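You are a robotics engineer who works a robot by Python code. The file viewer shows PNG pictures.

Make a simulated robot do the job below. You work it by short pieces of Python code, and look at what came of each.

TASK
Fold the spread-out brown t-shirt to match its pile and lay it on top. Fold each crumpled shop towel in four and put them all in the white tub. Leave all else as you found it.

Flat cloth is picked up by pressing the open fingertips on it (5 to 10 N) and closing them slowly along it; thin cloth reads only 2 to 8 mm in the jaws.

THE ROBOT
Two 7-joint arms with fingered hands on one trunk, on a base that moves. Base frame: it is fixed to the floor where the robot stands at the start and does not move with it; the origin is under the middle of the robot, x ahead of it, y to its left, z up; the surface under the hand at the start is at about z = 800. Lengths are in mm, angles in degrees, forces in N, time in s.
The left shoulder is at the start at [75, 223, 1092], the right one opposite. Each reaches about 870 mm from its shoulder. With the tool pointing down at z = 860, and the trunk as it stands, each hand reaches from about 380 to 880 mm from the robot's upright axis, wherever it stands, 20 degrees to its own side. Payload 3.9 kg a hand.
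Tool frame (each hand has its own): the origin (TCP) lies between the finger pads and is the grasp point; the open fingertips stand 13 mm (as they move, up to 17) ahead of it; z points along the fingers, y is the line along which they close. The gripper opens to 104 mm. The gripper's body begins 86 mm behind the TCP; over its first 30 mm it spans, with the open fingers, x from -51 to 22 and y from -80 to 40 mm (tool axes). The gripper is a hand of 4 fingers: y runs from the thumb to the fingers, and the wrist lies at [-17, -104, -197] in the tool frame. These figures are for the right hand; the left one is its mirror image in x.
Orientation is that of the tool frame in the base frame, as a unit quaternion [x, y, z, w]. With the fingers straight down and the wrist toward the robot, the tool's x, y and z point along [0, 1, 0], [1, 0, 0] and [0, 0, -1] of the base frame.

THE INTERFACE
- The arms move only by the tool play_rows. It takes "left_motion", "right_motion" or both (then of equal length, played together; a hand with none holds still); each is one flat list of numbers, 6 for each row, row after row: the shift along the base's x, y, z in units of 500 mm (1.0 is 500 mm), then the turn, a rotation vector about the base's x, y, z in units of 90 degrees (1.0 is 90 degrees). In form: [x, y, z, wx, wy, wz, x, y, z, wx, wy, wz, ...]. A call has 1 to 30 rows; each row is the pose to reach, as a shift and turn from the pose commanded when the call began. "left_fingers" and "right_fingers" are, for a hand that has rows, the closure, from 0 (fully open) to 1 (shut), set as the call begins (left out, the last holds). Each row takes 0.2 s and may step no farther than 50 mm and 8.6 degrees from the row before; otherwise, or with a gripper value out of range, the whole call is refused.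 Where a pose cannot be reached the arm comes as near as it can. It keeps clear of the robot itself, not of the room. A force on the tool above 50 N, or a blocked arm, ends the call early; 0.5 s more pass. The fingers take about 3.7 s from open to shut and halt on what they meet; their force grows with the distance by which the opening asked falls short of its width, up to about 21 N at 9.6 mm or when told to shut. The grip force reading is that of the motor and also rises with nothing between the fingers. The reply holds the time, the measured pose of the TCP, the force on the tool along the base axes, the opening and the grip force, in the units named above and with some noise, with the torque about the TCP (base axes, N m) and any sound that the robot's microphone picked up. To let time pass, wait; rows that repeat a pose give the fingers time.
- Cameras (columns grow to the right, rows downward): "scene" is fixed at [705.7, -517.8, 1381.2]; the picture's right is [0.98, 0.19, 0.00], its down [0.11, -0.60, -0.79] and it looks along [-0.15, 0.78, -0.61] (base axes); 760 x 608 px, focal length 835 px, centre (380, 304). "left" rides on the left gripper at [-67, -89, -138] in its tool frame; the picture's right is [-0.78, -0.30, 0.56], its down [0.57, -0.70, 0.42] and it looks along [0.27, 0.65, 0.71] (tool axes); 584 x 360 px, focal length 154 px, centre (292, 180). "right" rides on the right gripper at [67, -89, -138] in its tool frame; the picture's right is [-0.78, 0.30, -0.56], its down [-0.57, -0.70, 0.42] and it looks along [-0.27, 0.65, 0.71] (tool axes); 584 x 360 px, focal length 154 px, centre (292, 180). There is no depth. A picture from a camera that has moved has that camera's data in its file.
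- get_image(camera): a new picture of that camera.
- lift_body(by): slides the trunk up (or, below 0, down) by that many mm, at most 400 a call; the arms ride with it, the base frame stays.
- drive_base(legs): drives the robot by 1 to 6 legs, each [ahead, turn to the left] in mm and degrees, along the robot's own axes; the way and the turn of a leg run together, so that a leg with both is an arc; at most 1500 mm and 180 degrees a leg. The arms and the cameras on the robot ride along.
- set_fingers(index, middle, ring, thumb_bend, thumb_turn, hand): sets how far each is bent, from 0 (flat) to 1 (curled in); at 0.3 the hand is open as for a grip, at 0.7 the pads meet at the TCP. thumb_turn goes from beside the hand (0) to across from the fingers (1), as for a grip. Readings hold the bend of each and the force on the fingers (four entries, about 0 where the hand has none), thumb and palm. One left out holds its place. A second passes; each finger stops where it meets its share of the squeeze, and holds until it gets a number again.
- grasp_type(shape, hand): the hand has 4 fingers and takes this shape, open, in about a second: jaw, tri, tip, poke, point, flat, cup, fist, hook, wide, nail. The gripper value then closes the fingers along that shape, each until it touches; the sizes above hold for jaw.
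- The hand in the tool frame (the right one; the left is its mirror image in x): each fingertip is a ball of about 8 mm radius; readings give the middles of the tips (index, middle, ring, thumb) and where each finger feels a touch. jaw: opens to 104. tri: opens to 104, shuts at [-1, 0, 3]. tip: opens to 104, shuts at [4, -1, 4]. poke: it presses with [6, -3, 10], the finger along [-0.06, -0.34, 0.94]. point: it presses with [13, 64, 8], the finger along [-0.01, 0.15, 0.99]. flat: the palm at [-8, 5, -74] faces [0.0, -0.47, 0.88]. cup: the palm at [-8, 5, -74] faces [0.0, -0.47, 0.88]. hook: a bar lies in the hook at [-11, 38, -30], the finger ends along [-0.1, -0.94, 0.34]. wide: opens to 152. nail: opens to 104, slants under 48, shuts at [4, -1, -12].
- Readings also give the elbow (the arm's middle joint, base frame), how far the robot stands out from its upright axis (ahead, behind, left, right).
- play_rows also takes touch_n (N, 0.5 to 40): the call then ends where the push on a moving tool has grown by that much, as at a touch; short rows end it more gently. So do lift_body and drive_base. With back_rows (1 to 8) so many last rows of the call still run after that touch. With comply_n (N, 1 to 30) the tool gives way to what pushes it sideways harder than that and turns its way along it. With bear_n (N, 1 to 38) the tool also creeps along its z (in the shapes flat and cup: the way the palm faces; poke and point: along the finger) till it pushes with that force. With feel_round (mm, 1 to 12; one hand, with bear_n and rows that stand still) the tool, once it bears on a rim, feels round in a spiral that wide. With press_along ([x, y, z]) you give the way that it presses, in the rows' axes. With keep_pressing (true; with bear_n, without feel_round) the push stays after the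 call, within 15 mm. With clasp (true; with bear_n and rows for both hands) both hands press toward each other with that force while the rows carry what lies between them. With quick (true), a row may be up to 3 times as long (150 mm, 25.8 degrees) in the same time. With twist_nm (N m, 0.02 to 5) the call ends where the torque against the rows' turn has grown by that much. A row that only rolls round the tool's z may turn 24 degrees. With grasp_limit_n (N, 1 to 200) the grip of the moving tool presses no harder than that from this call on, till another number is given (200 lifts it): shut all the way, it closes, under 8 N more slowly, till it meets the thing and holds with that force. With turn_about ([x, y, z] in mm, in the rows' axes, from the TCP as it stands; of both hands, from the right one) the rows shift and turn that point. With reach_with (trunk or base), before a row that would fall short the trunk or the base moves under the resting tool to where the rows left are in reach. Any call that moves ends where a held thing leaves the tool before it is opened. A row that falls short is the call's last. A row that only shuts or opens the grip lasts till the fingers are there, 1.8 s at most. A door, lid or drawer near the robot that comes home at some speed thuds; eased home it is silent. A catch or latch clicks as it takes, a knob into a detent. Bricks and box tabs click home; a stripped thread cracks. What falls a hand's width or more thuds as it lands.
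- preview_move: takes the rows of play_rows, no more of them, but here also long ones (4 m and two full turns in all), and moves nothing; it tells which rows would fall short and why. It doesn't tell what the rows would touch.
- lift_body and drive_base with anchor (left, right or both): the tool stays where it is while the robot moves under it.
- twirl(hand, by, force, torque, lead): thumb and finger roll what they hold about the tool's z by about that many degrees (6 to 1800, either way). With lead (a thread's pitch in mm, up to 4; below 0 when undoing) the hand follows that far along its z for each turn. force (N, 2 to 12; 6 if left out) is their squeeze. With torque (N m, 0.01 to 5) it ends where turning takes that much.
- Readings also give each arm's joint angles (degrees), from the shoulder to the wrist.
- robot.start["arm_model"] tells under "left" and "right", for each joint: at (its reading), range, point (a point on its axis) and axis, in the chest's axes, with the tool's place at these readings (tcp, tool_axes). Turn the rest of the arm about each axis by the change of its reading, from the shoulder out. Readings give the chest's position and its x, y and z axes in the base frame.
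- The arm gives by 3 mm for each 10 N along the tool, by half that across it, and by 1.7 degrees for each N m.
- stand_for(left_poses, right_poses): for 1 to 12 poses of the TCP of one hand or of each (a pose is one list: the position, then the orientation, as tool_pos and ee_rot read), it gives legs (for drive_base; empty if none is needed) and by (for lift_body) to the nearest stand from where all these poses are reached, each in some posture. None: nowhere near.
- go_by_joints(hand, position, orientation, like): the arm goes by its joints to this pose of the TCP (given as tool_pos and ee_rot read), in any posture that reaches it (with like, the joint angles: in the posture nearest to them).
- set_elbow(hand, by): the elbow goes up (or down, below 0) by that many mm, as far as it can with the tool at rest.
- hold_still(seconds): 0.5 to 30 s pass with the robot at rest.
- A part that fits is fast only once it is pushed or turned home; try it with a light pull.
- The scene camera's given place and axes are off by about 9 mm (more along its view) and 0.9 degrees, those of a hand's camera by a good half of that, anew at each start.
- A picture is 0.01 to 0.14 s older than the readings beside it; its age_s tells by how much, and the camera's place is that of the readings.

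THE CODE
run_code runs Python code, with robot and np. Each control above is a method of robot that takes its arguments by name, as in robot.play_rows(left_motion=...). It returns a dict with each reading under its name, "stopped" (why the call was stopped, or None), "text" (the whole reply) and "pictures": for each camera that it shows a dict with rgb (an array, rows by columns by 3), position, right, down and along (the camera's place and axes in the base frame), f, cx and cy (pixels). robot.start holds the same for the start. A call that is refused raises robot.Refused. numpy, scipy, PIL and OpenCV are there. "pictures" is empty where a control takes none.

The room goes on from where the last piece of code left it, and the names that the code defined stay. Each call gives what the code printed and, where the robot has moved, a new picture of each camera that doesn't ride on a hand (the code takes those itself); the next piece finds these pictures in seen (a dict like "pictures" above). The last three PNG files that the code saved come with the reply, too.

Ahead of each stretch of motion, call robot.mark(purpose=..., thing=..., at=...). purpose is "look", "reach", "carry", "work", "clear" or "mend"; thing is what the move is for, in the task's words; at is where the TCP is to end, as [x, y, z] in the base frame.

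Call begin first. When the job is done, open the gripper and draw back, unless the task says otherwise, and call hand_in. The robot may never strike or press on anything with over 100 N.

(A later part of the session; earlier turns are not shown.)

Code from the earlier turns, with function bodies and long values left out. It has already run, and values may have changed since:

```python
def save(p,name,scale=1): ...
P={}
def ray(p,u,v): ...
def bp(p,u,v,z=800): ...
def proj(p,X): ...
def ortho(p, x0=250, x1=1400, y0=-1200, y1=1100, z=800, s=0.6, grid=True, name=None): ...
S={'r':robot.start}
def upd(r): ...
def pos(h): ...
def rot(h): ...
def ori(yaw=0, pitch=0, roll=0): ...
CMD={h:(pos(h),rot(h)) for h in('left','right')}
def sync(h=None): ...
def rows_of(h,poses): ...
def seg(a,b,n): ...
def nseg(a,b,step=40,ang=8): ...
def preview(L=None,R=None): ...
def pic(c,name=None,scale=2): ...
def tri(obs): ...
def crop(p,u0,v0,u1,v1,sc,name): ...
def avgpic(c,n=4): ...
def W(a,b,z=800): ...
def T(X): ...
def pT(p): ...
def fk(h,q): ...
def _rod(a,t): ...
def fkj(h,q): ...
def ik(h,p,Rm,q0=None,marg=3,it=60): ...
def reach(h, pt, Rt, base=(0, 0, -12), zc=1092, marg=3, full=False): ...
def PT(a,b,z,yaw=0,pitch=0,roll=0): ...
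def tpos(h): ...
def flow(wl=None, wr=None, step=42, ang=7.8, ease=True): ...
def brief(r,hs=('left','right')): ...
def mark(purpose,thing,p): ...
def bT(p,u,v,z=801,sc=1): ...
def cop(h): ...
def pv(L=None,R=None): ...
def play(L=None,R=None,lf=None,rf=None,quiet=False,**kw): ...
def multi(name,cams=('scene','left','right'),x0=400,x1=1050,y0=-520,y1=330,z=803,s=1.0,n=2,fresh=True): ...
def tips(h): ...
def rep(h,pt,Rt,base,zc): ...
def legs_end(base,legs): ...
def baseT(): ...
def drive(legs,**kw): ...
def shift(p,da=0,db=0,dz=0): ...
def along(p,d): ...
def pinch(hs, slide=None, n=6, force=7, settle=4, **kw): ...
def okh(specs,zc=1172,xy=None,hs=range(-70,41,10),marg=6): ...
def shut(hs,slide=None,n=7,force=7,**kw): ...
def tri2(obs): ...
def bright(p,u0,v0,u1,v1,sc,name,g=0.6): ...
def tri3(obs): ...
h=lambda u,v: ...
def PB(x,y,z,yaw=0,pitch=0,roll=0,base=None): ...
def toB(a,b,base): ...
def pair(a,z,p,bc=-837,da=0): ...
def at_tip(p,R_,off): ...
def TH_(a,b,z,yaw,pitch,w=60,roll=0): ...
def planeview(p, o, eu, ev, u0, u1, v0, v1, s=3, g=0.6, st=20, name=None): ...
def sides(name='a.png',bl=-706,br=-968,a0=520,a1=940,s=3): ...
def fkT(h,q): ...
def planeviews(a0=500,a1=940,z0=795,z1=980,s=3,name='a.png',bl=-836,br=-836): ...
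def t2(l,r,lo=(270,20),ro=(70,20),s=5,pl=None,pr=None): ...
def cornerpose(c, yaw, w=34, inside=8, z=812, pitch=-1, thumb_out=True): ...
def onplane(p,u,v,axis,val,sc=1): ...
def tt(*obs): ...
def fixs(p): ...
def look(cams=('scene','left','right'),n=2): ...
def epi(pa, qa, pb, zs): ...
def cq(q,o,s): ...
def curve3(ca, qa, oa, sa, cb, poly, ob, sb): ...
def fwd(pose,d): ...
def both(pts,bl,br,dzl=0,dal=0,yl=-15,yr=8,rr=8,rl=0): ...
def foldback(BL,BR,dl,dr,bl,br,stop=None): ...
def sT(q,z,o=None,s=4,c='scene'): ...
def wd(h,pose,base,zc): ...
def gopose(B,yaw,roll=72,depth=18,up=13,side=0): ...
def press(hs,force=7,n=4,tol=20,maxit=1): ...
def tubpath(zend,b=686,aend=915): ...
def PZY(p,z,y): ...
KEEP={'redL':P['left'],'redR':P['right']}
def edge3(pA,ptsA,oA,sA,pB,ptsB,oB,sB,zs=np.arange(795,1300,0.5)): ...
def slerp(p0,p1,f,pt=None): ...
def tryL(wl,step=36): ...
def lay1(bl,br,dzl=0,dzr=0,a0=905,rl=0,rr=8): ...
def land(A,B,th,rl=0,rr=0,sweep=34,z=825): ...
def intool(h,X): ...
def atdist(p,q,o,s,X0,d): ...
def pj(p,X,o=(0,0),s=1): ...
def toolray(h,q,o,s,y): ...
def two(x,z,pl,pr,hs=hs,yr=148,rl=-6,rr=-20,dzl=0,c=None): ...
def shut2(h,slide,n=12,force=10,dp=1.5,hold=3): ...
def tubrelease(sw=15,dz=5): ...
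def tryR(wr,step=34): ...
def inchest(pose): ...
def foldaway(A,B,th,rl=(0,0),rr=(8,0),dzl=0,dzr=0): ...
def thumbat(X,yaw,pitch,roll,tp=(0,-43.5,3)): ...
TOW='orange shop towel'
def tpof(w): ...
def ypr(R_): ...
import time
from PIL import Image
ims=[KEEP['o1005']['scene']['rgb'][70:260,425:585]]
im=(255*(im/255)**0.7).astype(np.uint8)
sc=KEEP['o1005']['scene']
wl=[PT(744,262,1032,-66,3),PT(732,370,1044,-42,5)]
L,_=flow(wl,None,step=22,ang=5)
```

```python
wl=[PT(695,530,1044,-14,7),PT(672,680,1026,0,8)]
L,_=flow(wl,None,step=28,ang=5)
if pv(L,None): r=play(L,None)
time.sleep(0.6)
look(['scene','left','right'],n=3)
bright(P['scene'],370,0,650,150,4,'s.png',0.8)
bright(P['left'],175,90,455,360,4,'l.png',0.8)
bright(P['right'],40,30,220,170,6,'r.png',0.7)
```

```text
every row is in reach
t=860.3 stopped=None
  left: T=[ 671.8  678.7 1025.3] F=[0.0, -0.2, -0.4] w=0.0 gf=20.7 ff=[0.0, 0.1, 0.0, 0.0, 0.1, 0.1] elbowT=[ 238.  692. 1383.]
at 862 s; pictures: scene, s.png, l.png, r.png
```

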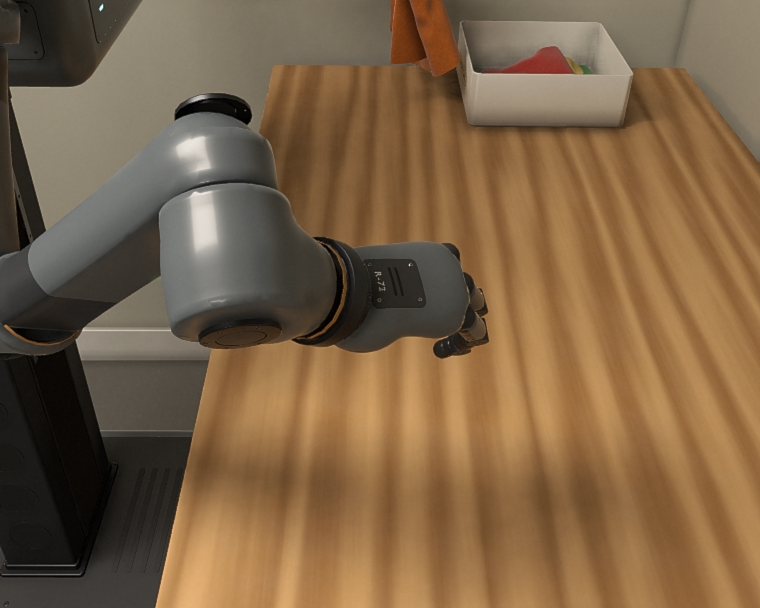

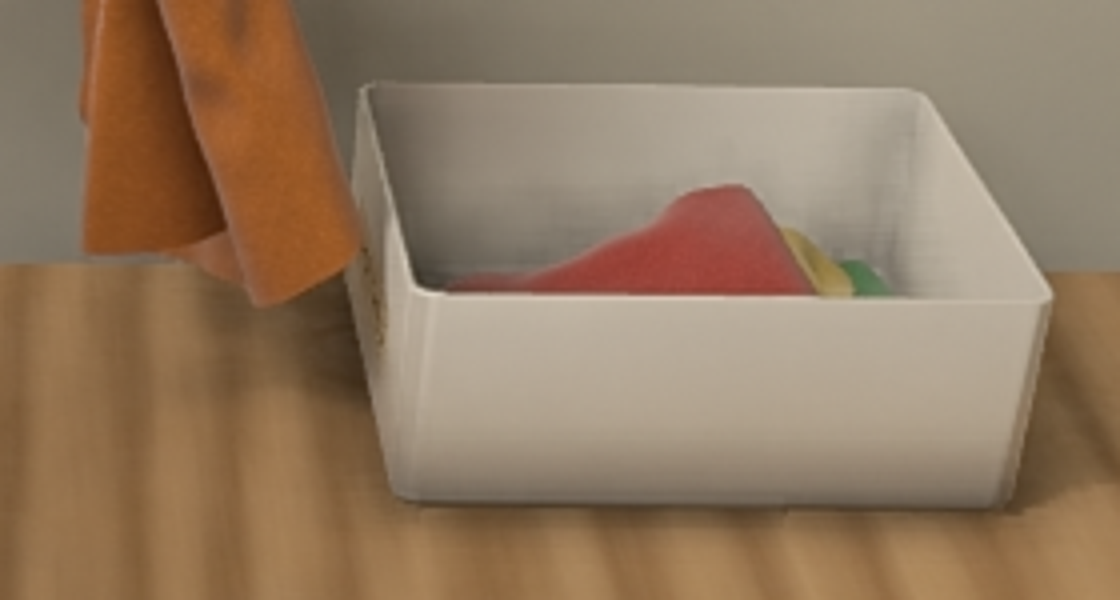

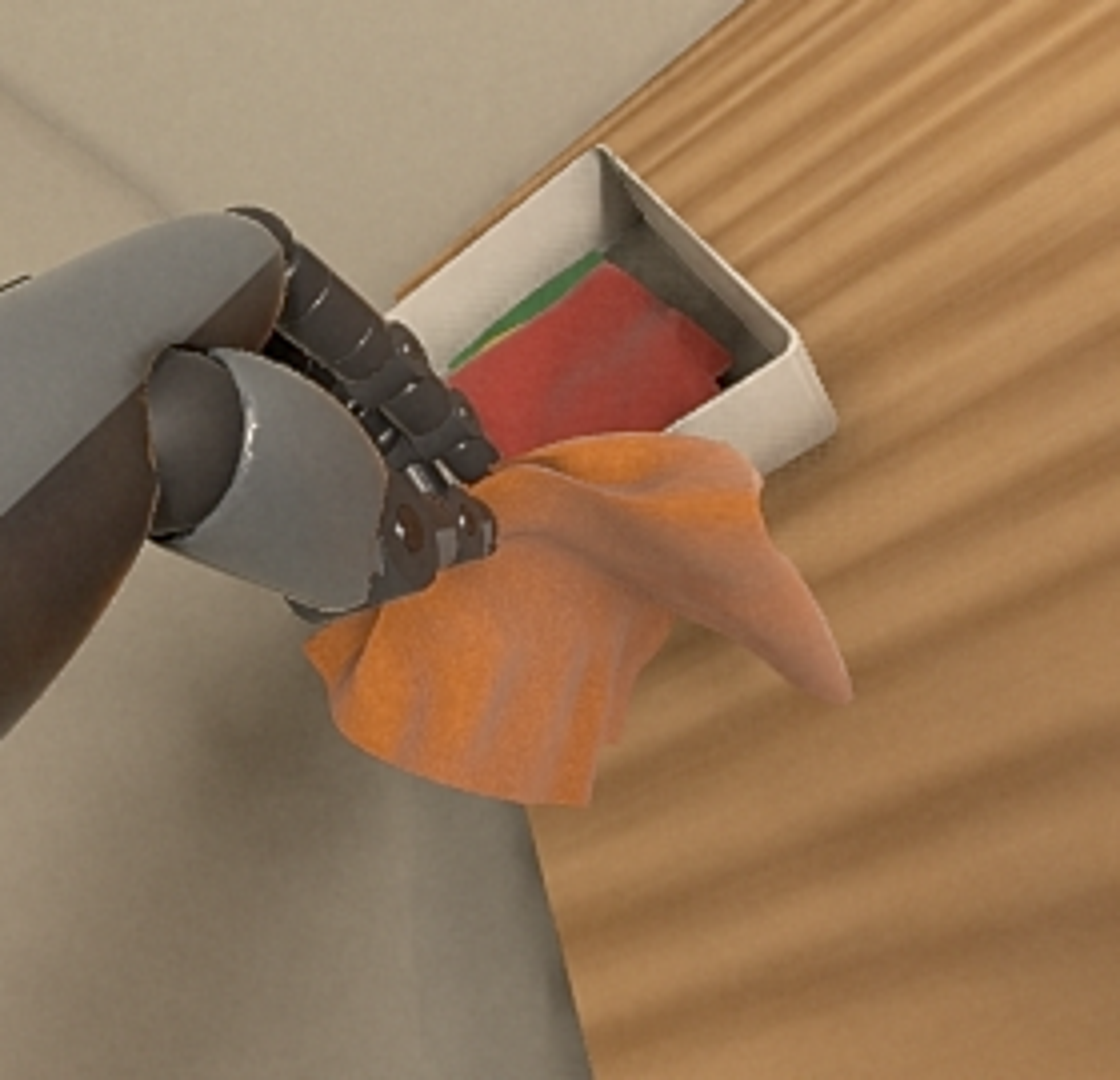

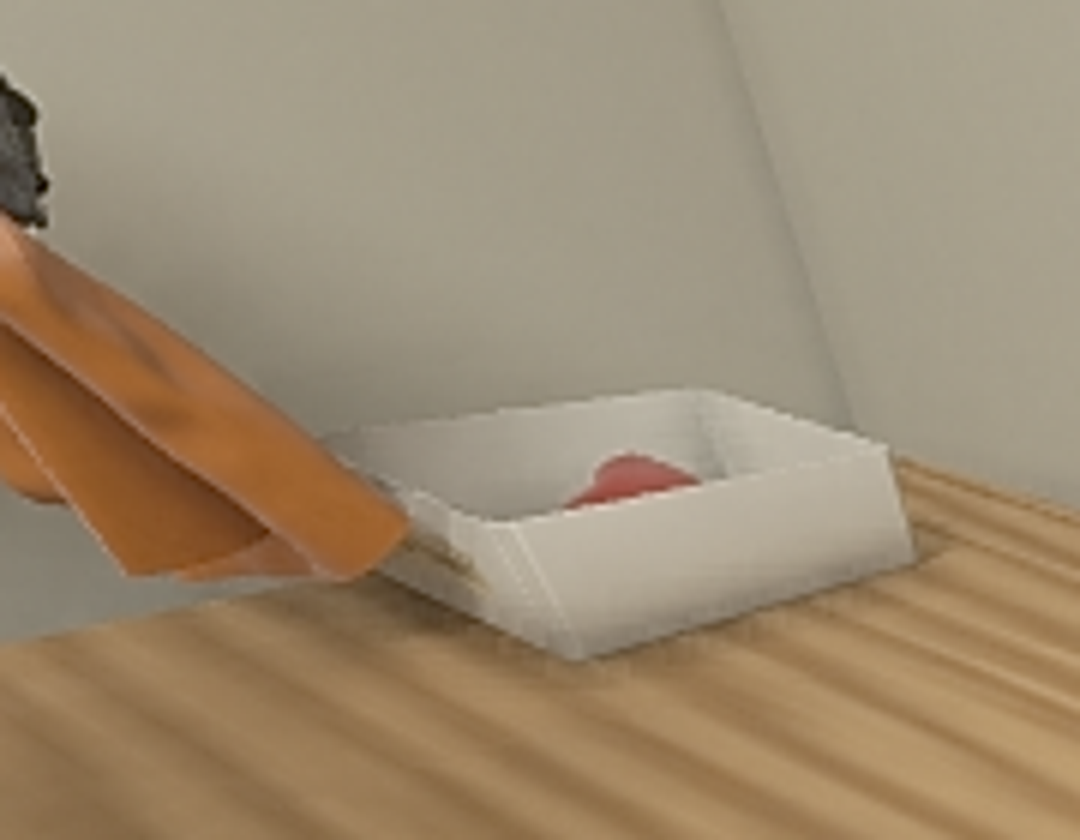

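```python
b=682
wl=[PT(690,b,1002,0,8),PT(755,b,964,0,8),PT(825,b,921,0,8),PT(882,b,883,0,6),PT(918,b,864,0,3)]
mark('carry',TOW,wl[-1])
L,_=flow(wl,None,step=22)
if pv(L,None): r=play(L,None)
time.sleep(0.4)
look(['scene','left'],n=3)
bright(P['scene'],420,0,660,140,5,'s.png',0.8)
bright(P['left'],150,60,510,360,3,'l.png',0.7)
Image.fromarray(ortho(pT(P['left']),x0=700,x1=1010,y0=540,y1=810,z=835,s=3)).save('o.png')
```

```text
every row is in reach
t=865.0 stopped=None
  left: T=[917.7 680.7 863.7] F=[-0.3, 0.3, -0.3] w=0.0 gf=20.9 ff=[0.1, 0.0, 0.1, 0.0, 0.1, 0.0] elbowT=[ 478.  660. 1183.]
at 865 s; pictures: scene, s.png, l.png, o.png
```

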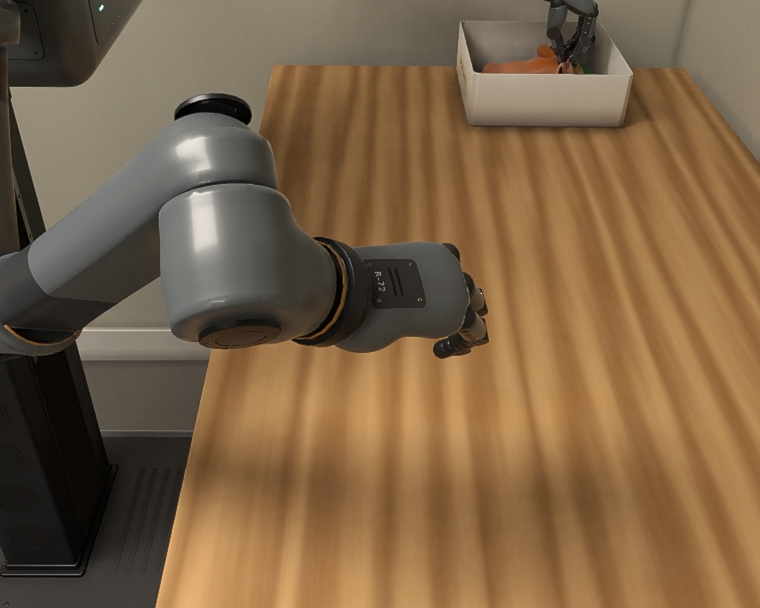

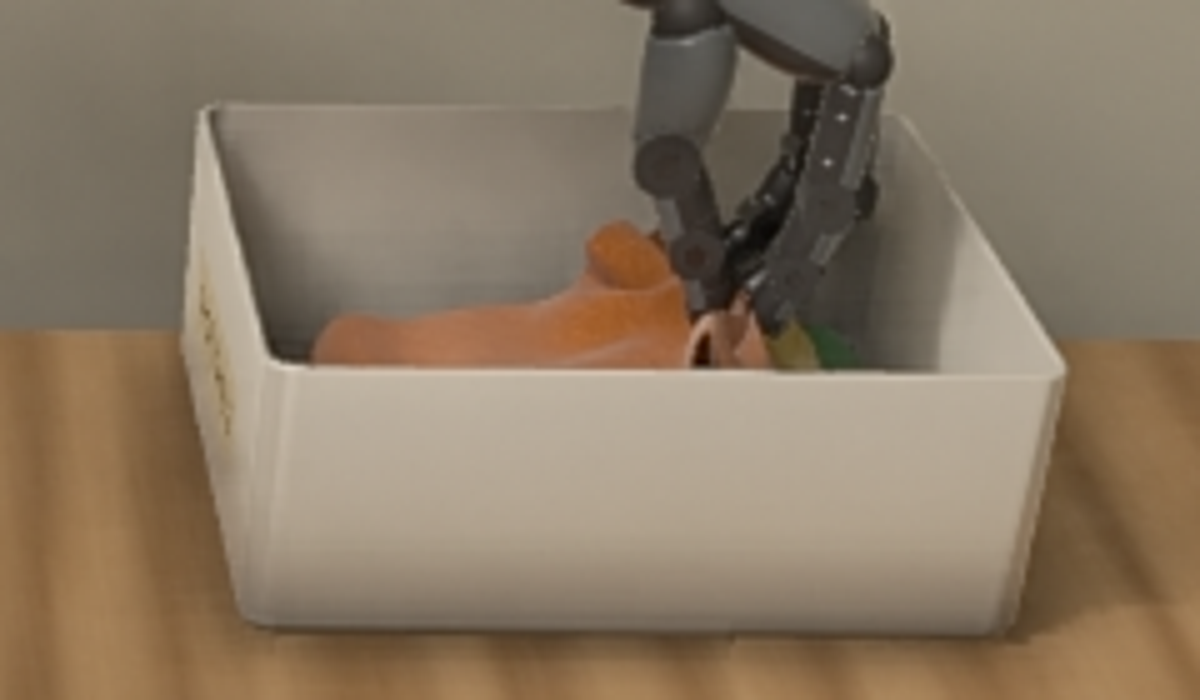

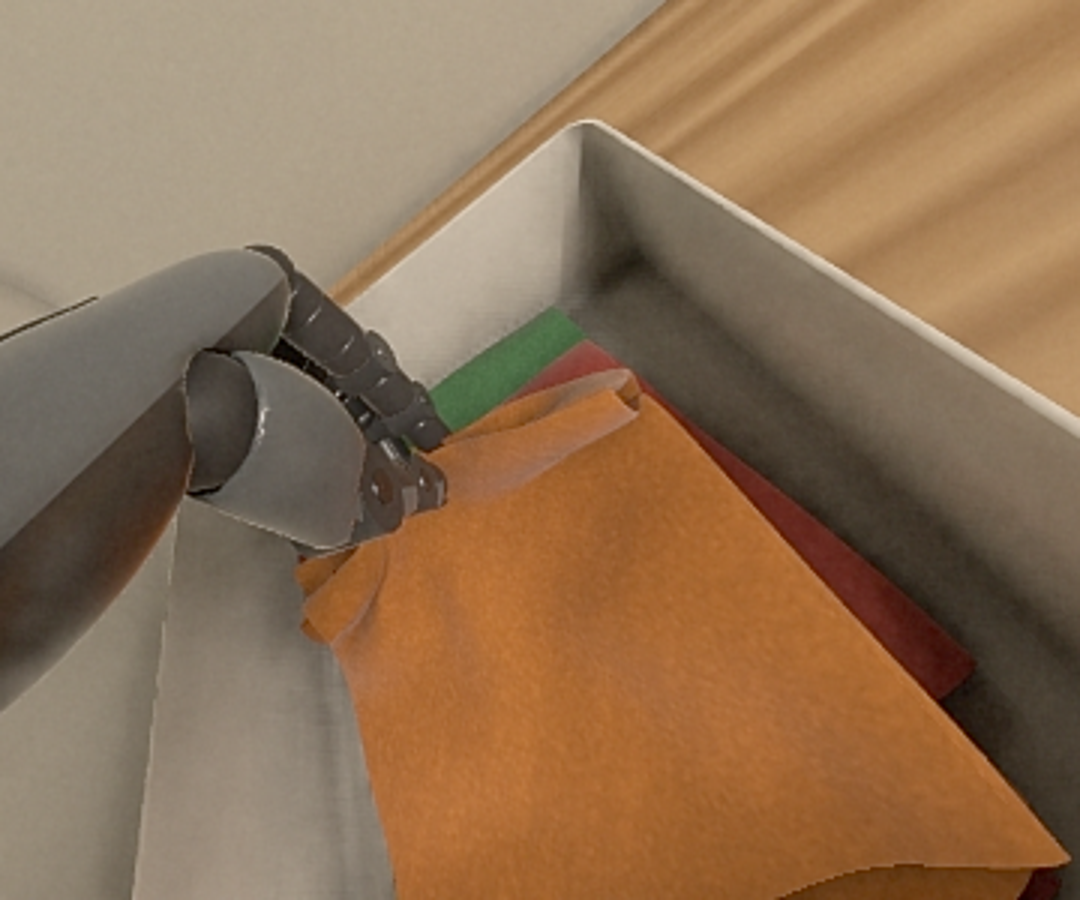

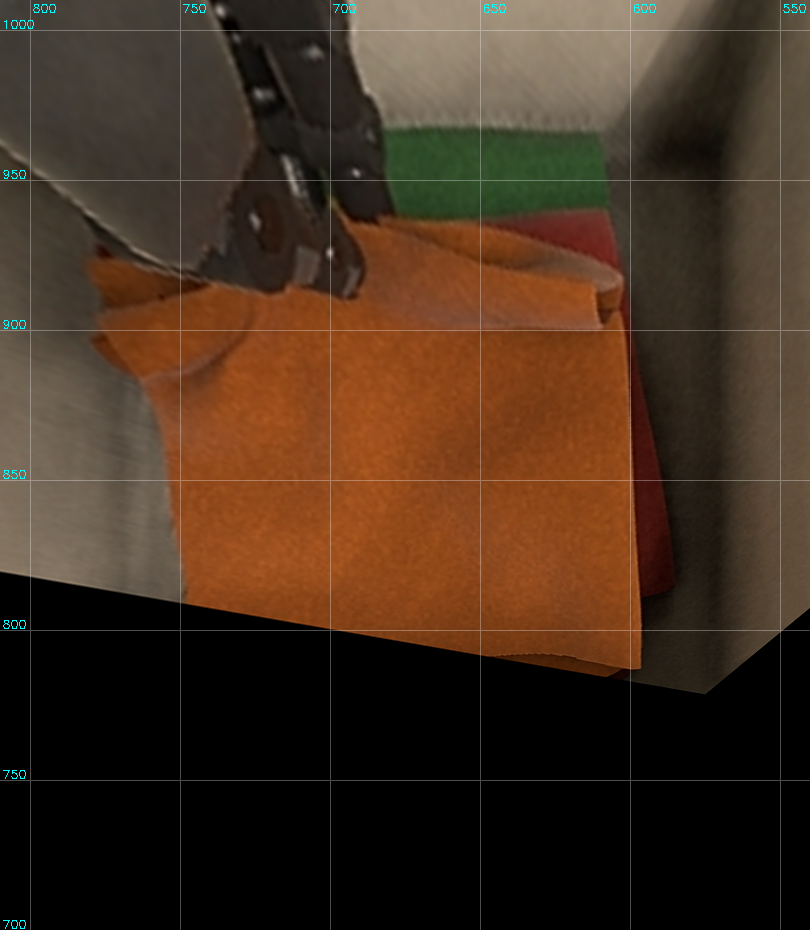

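```python
for p in (-8,-14,-20,-26):
    print(p); pv(seg(CMD['left'],PT(920,682,856,0,p),5),None)
look(['scene','left'],n=6)
bright(P['scene'],510,20,630,90,10,'s.png',0.7)
bright(P['left'],230,160,390,290,7,'l.png',0.7)
print(S['r']['left_fingertips'], {k:v for k,v in S['r'].items() if 'stand' in k or 'chest' in k})
```

```text
-8
every row is in reach
-14
left hand would fall short: row 5 (row 5: the arm is stretched; short by 1.0 mm and 3.0 degrees; the last pose is in reach with the trunk moved by -50.0 mm; with reach_with the robot looks for a place from which the rows are in reach)
-20
left hand would fall short: row 4, 5 (row 4: the arm is stretched; short by 1.0 mm and 4.0 degrees; no clear posture reaches the last pose from here; it does with the base 100.0 mm ahead and 0.0 to the left; it does with the tool turned by [24.0, -17.0, -7.0] degrees about the base axes; with reach_with the robot looks for a place from which the rows are in reach)
-26
left hand would fall short: row 3, 4, 5 (row 3: the arm is stretched; short by 1.0 mm and 3.0 degrees; no clear posture reaches the last pose from here; it does with the base 100.0 mm ahead and 0.0 to the left and the trunk moved by -150.0; with reach_with the robot looks for a place from which the rows are in reach)
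[[-6.4, 6.9, 5.3], [11.1, 6.1, 5.5], [29.4, -1.8, -0.7], [2.2, -10.3, 3.5]] {'stands out': [770.0, 240.0, 520.0, 580.0], 'chest position': [143.9, 264.2, 1223.4], 'chest axes': [[0.9798, 0.1997, 0.0], [-0.1997, 0.9798, 0.0], [0.0, 0.0, 1.0]]}
at 865 s; pictures: scene, s.png, l.png
```

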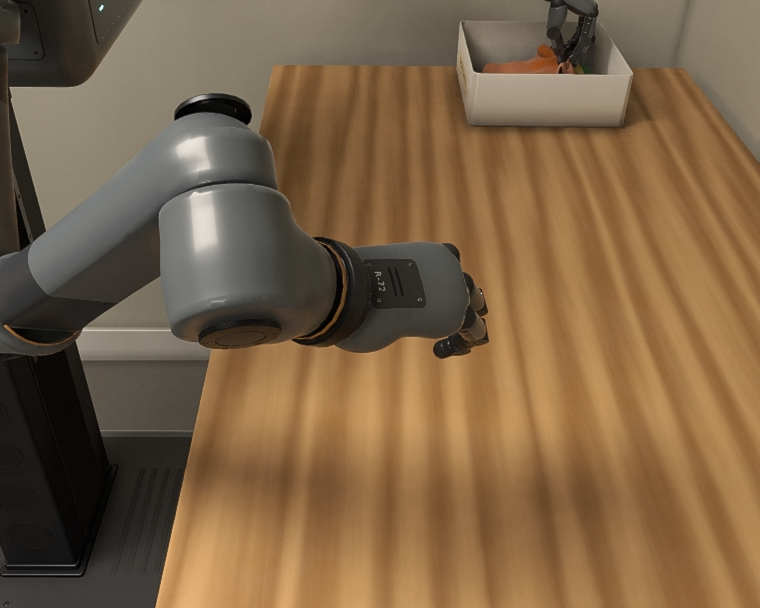

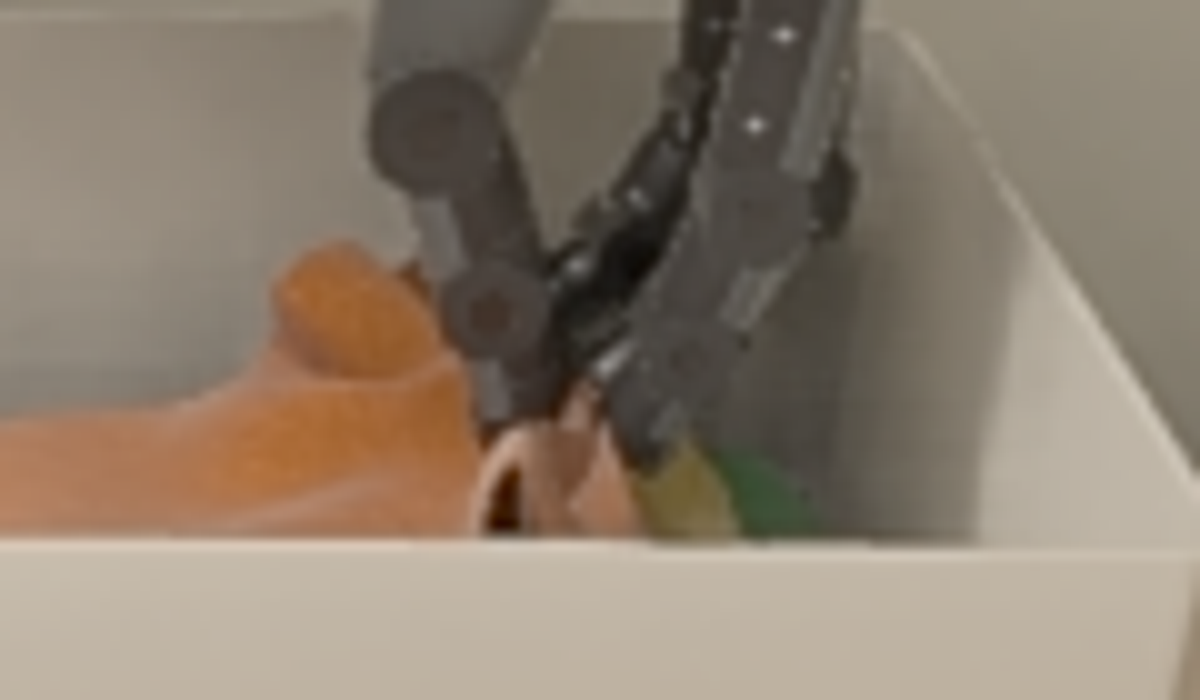

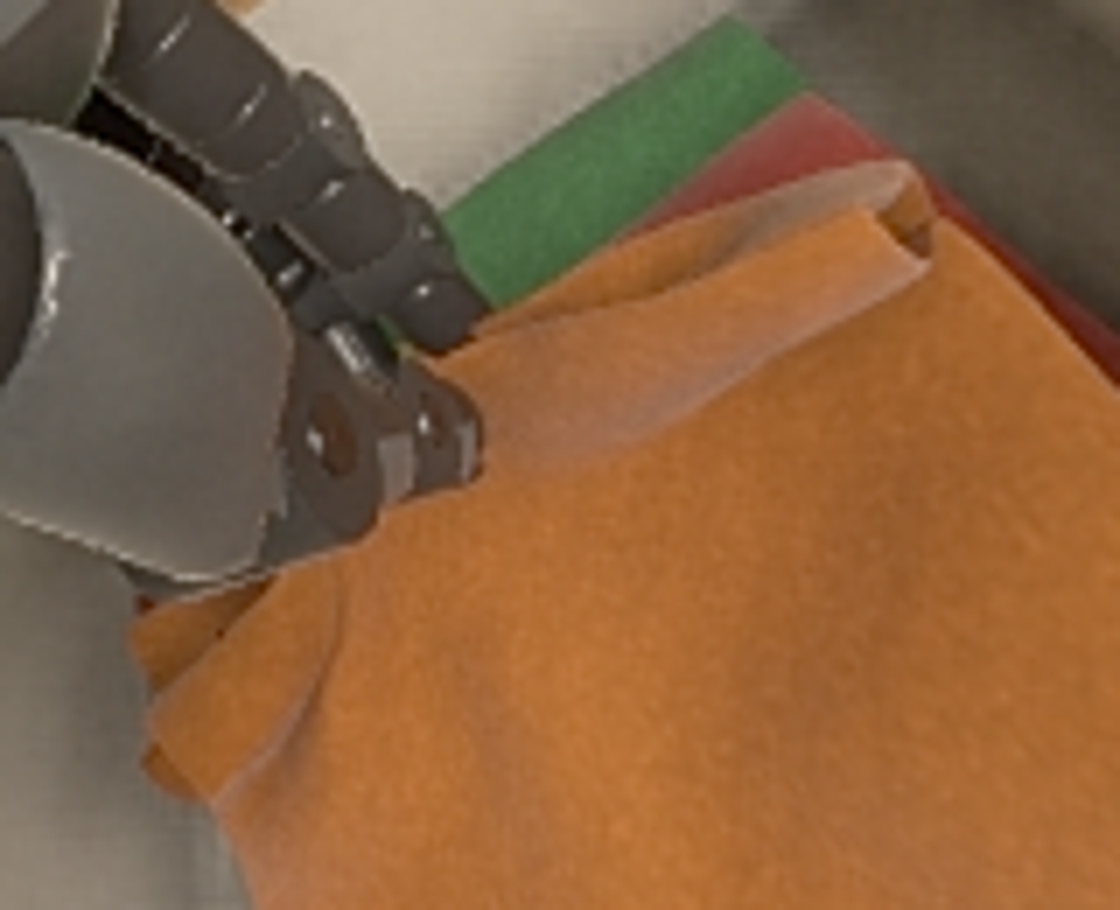

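```python
b=682
L0=[PT(919,b,860,0,-2),PT(920,b,857,0,-7)]
L1=[PT(921,b,856,0,-8),PT(923,b,856,0,-8),PT(926,b,857,0,-8),PT(928,b,860,0,-7),PT(930,b,868,0,-6),PT(932,b,884,0,-5),PT(932,b,906,0,-5),PT(922,b,932,-1,-6),PT(897,b,953,-3,-9),PT(868,681,963,-6,-13),PT(850,680,966,-8,-15)]
if pv(L0+L1,None):
    mark('carry',TOW,L0[-1]); play(L0,None,quiet=True)
    mark('clear',TOW,L1[-1]); r=play(L1,None,lf=0.81)
time.sleep(0.5)
look(['scene','left'],n=4)
bright(P['scene'],420,0,660,140,5,'s.png',0.8)
bright(P['left'],190,110,450,340,4,'l.png',0.7)
Image.fromarray(ortho(pT(P['left']),x0=720,x1=1010,y0=540,y1=810,z=832,s=3)).save('o.png')
```

```text
every row is in reach
t=868.6 stopped=None
  left: T=[849.1 679.5 965. ] F=[0.5, 0.4, 0.1] w=21.3 gf=0.1 ff=[0.0, 0.1, 0.1, 0.1, 0.1, 0.1] elbowT=[ 458.  682. 1250.]
at 869 s; pictures: scene, s.png, l.png, o.png
```

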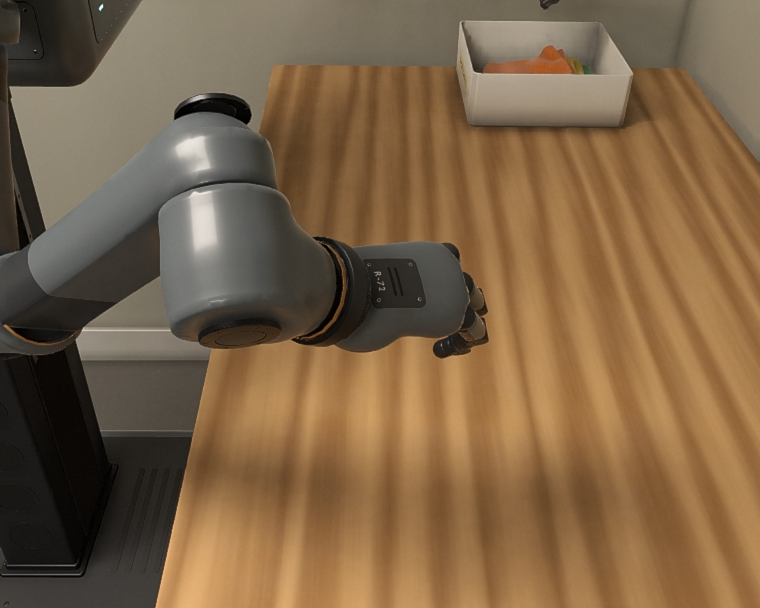

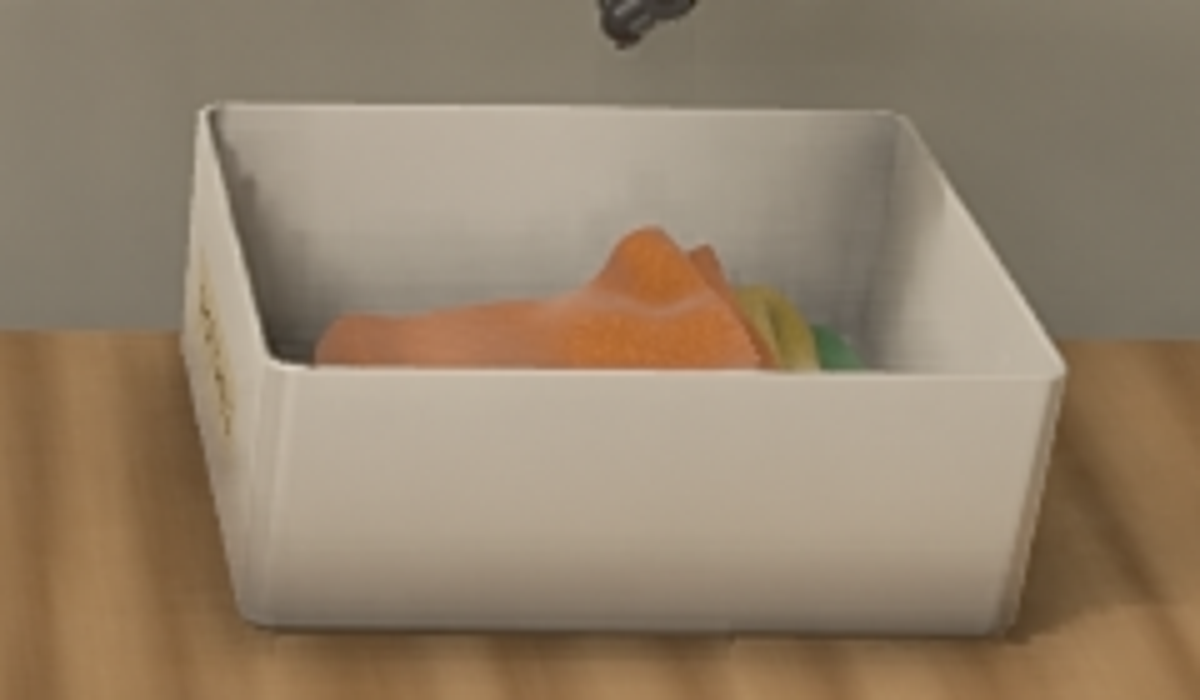

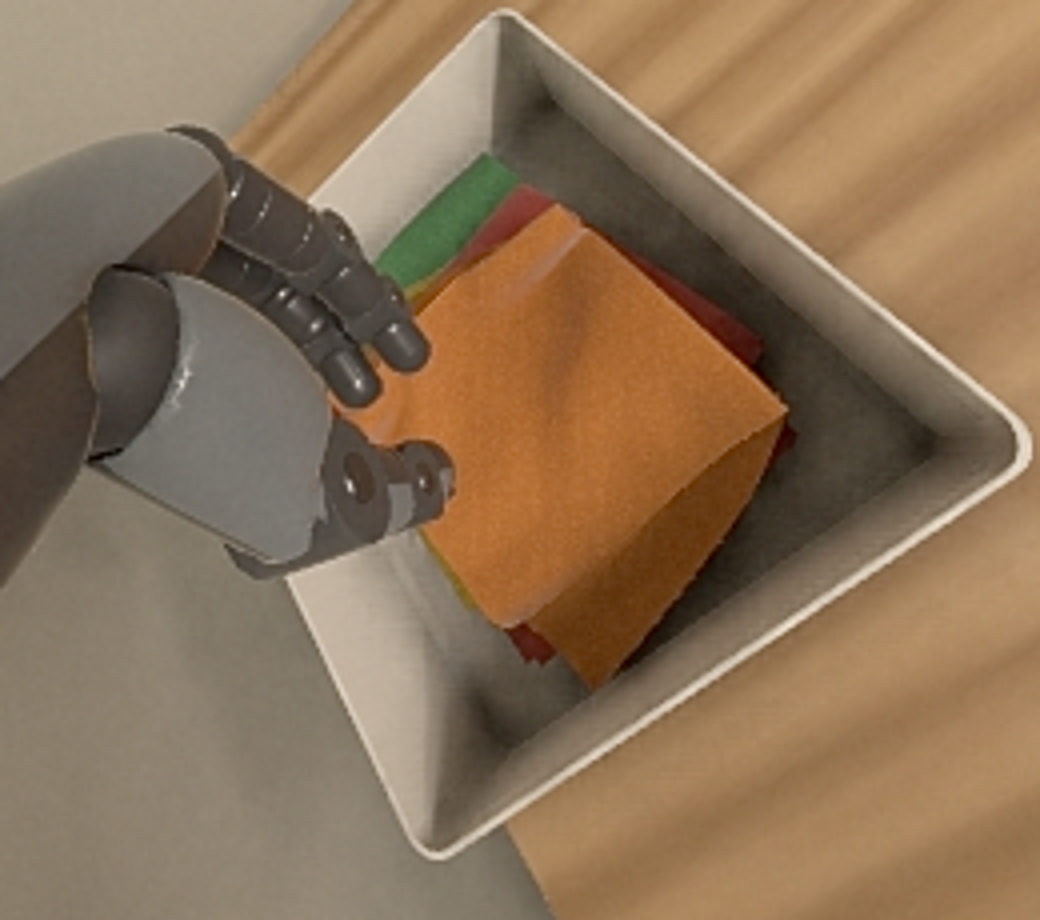

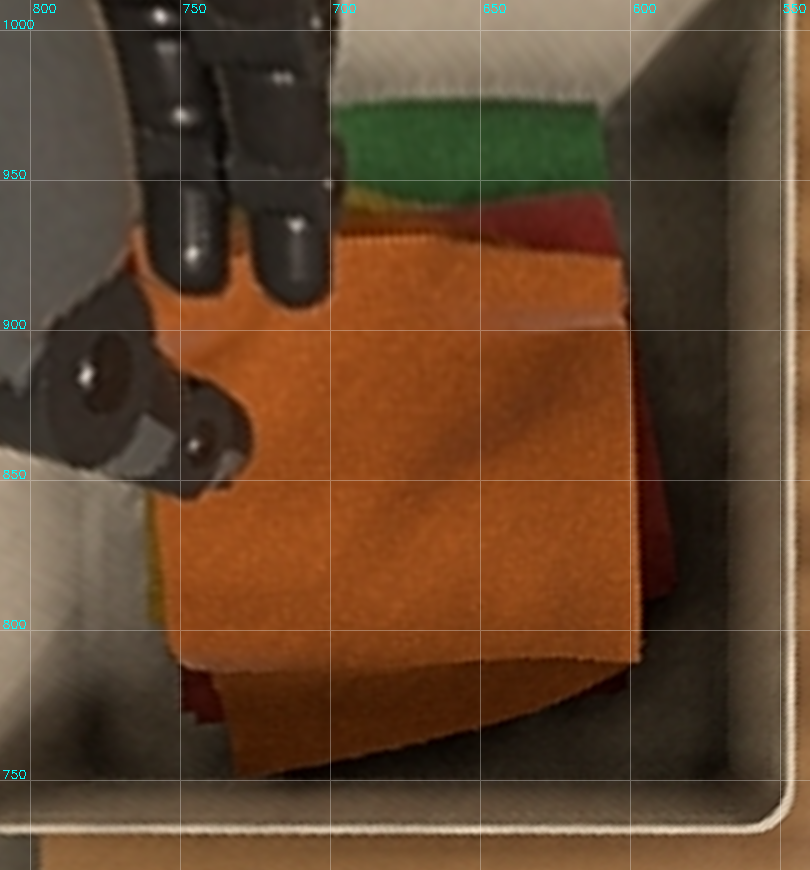

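```python
KEEP['tub_final']=P['left']
wl=[PT(770,655,1000,-8,-6),PT(660,590,1020,-10,2)]
wr=[PT(590,-158,992,14,10,29),PT(565,-155,1000,12,10,26)]
L,R=flow(wl,wr,step=18)
mark('clear',TOW,wl[-1])
if pv(L,R): r=play(L,R,lf=0,rf=0)
look(['scene','left','right'],n=4)
save(P['left'],'l.png',2); save(P['right'],'r.png',2)
print(len(L))
```

```text
every row is in reach
t=871.7 stopped=None
  left: T=[ 660.   588.2 1019.6] F=[-0.1, 0.4, -0.2] w=102.7 gf=0.1 ff=[0.0, 0.0, 0.0, 0.1, 0.0, 0.1] elbowT=[ 241.  710. 1351.]
  right: T=[ 565.6 -155.2  999.8] F=[-0.5, -0.2, -0.2] w=102.4 gf=0.0 ff=[0.0, 0.0, 0.0, 0.1, 0.0, 0.1] elbowT=[ 211. -103.  959.]
14
at 872 s; pictures: scene, l.png, r.png
```

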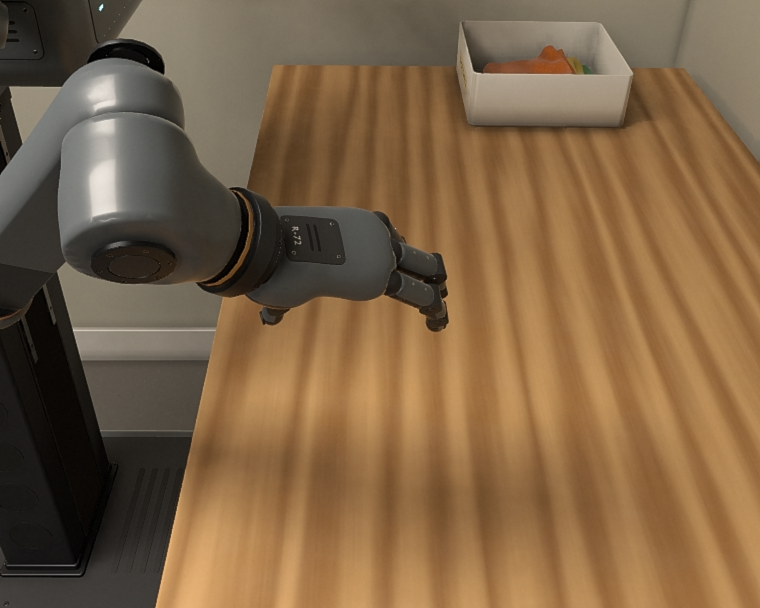

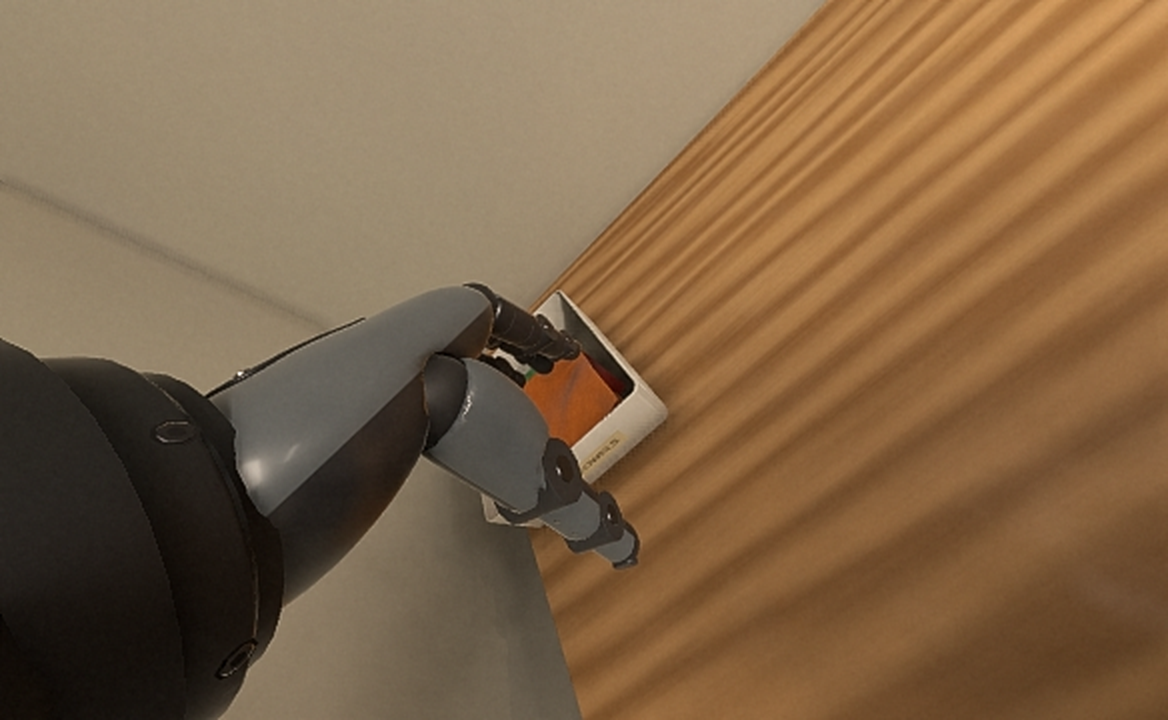

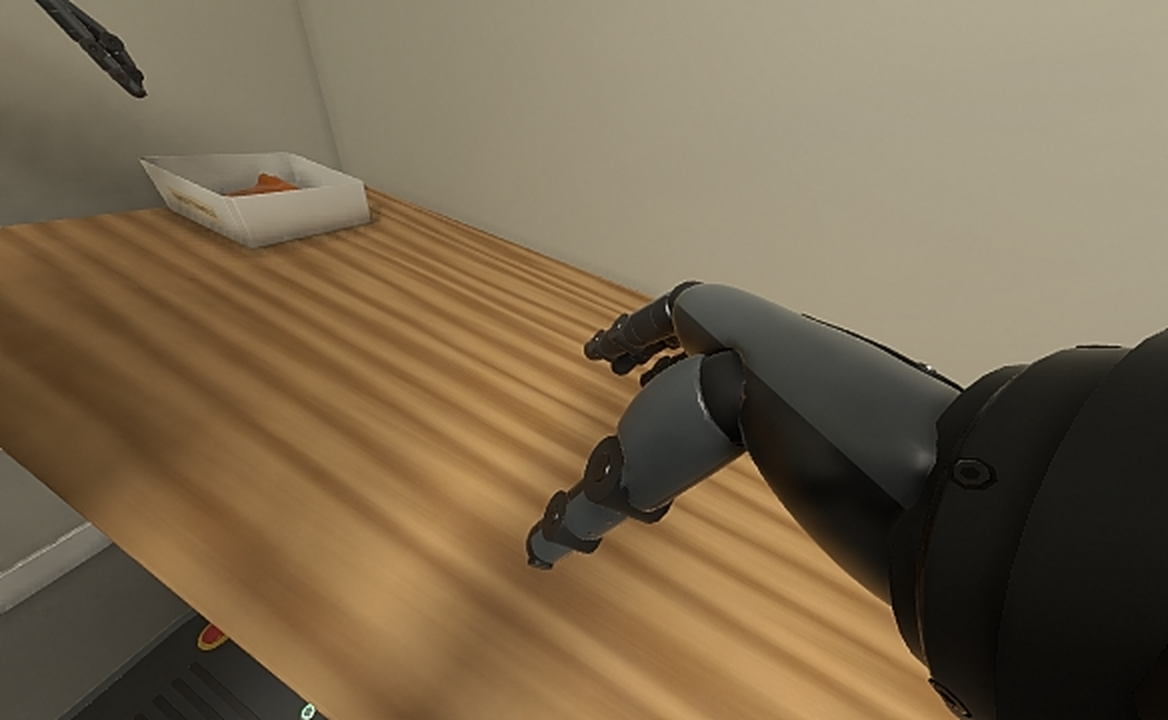

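```python
bright(KEEP['o1005']['left'],130,0,370,160,5,'l.png',0.7)
bright(KEEP['o940']['left'],150,0,330,135,7,'r.png',0.7)
st=robot.start['pictures']['scene']['rgb']
Image.fromarray(np.concatenate([st,P['scene']['rgb'].astype(np.uint8)],1)).save('s.png')
```

```text
at 872 s; pictures: l.png, r.png, s.png
```

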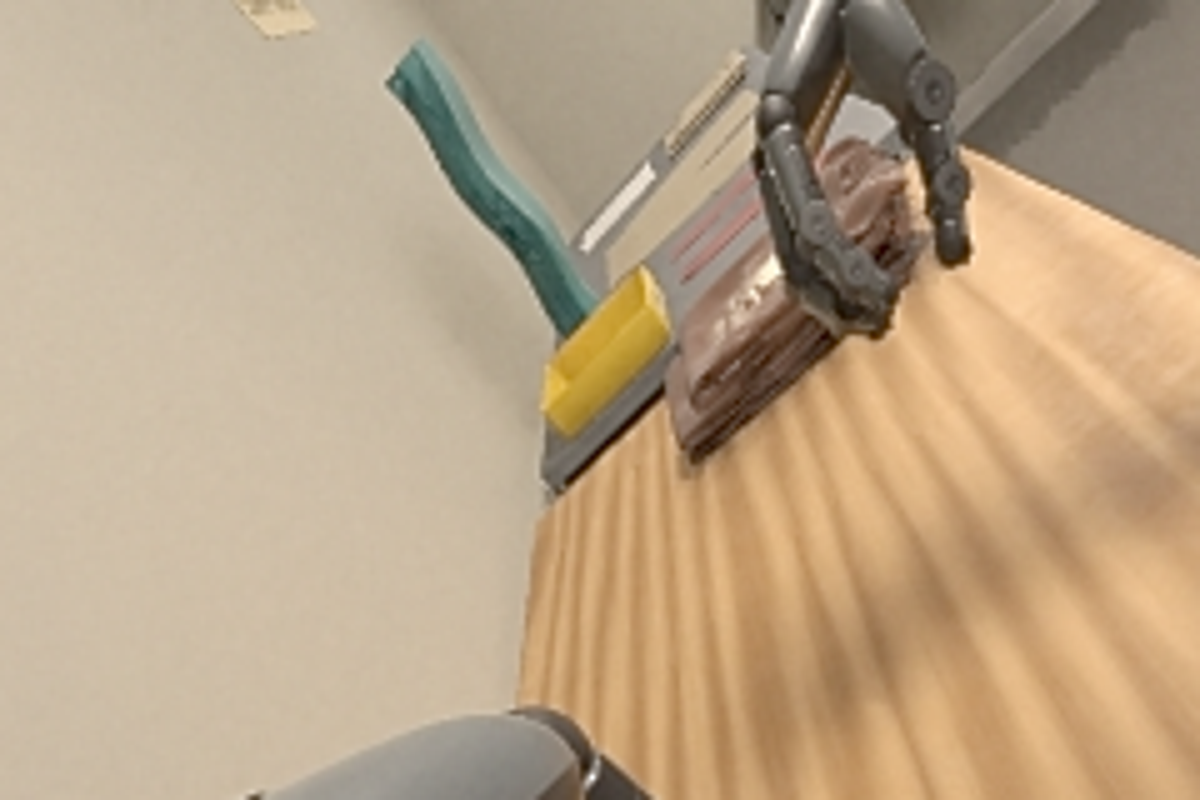

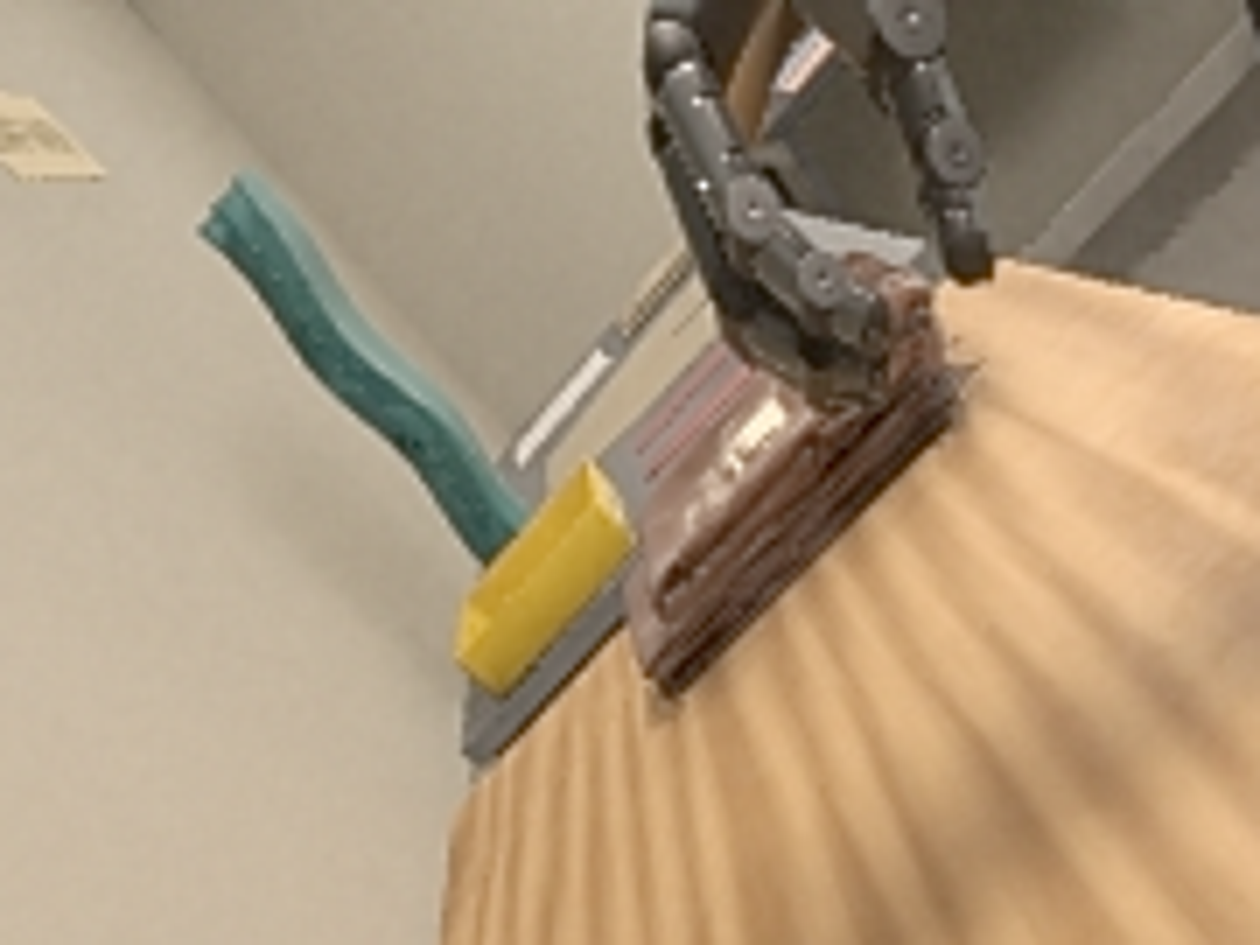

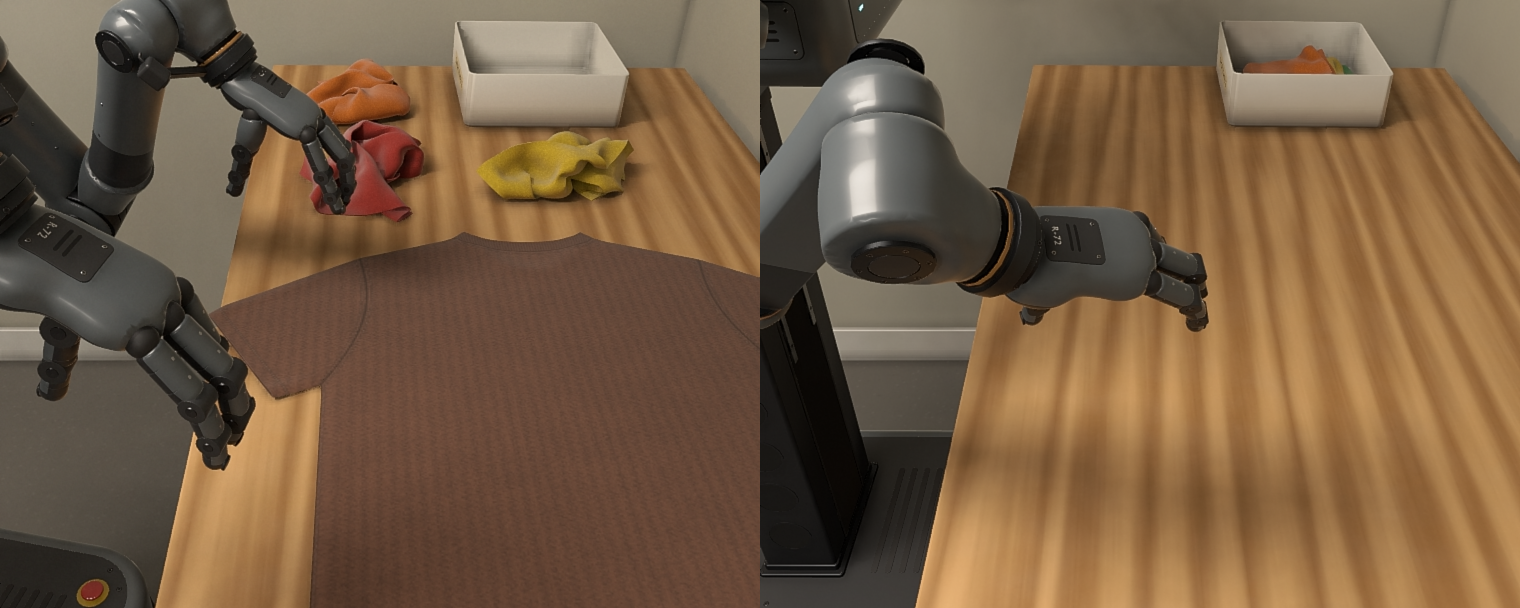

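```python
sp=robot.start['pictures']
print(list(sp.keys()))
for k,n in (('left','l.png'),('right','r.png')):
    if k in sp: save(sp[k],n,2)
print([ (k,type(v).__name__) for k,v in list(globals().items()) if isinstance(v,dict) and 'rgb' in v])
```

```text
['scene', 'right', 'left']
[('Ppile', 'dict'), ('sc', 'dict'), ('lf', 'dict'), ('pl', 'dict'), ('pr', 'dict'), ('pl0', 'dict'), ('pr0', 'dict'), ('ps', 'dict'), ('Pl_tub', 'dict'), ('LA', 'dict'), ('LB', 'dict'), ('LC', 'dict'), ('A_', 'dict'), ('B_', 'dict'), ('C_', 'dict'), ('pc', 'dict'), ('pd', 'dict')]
at 872 s; pictures: l.png, r.png
```

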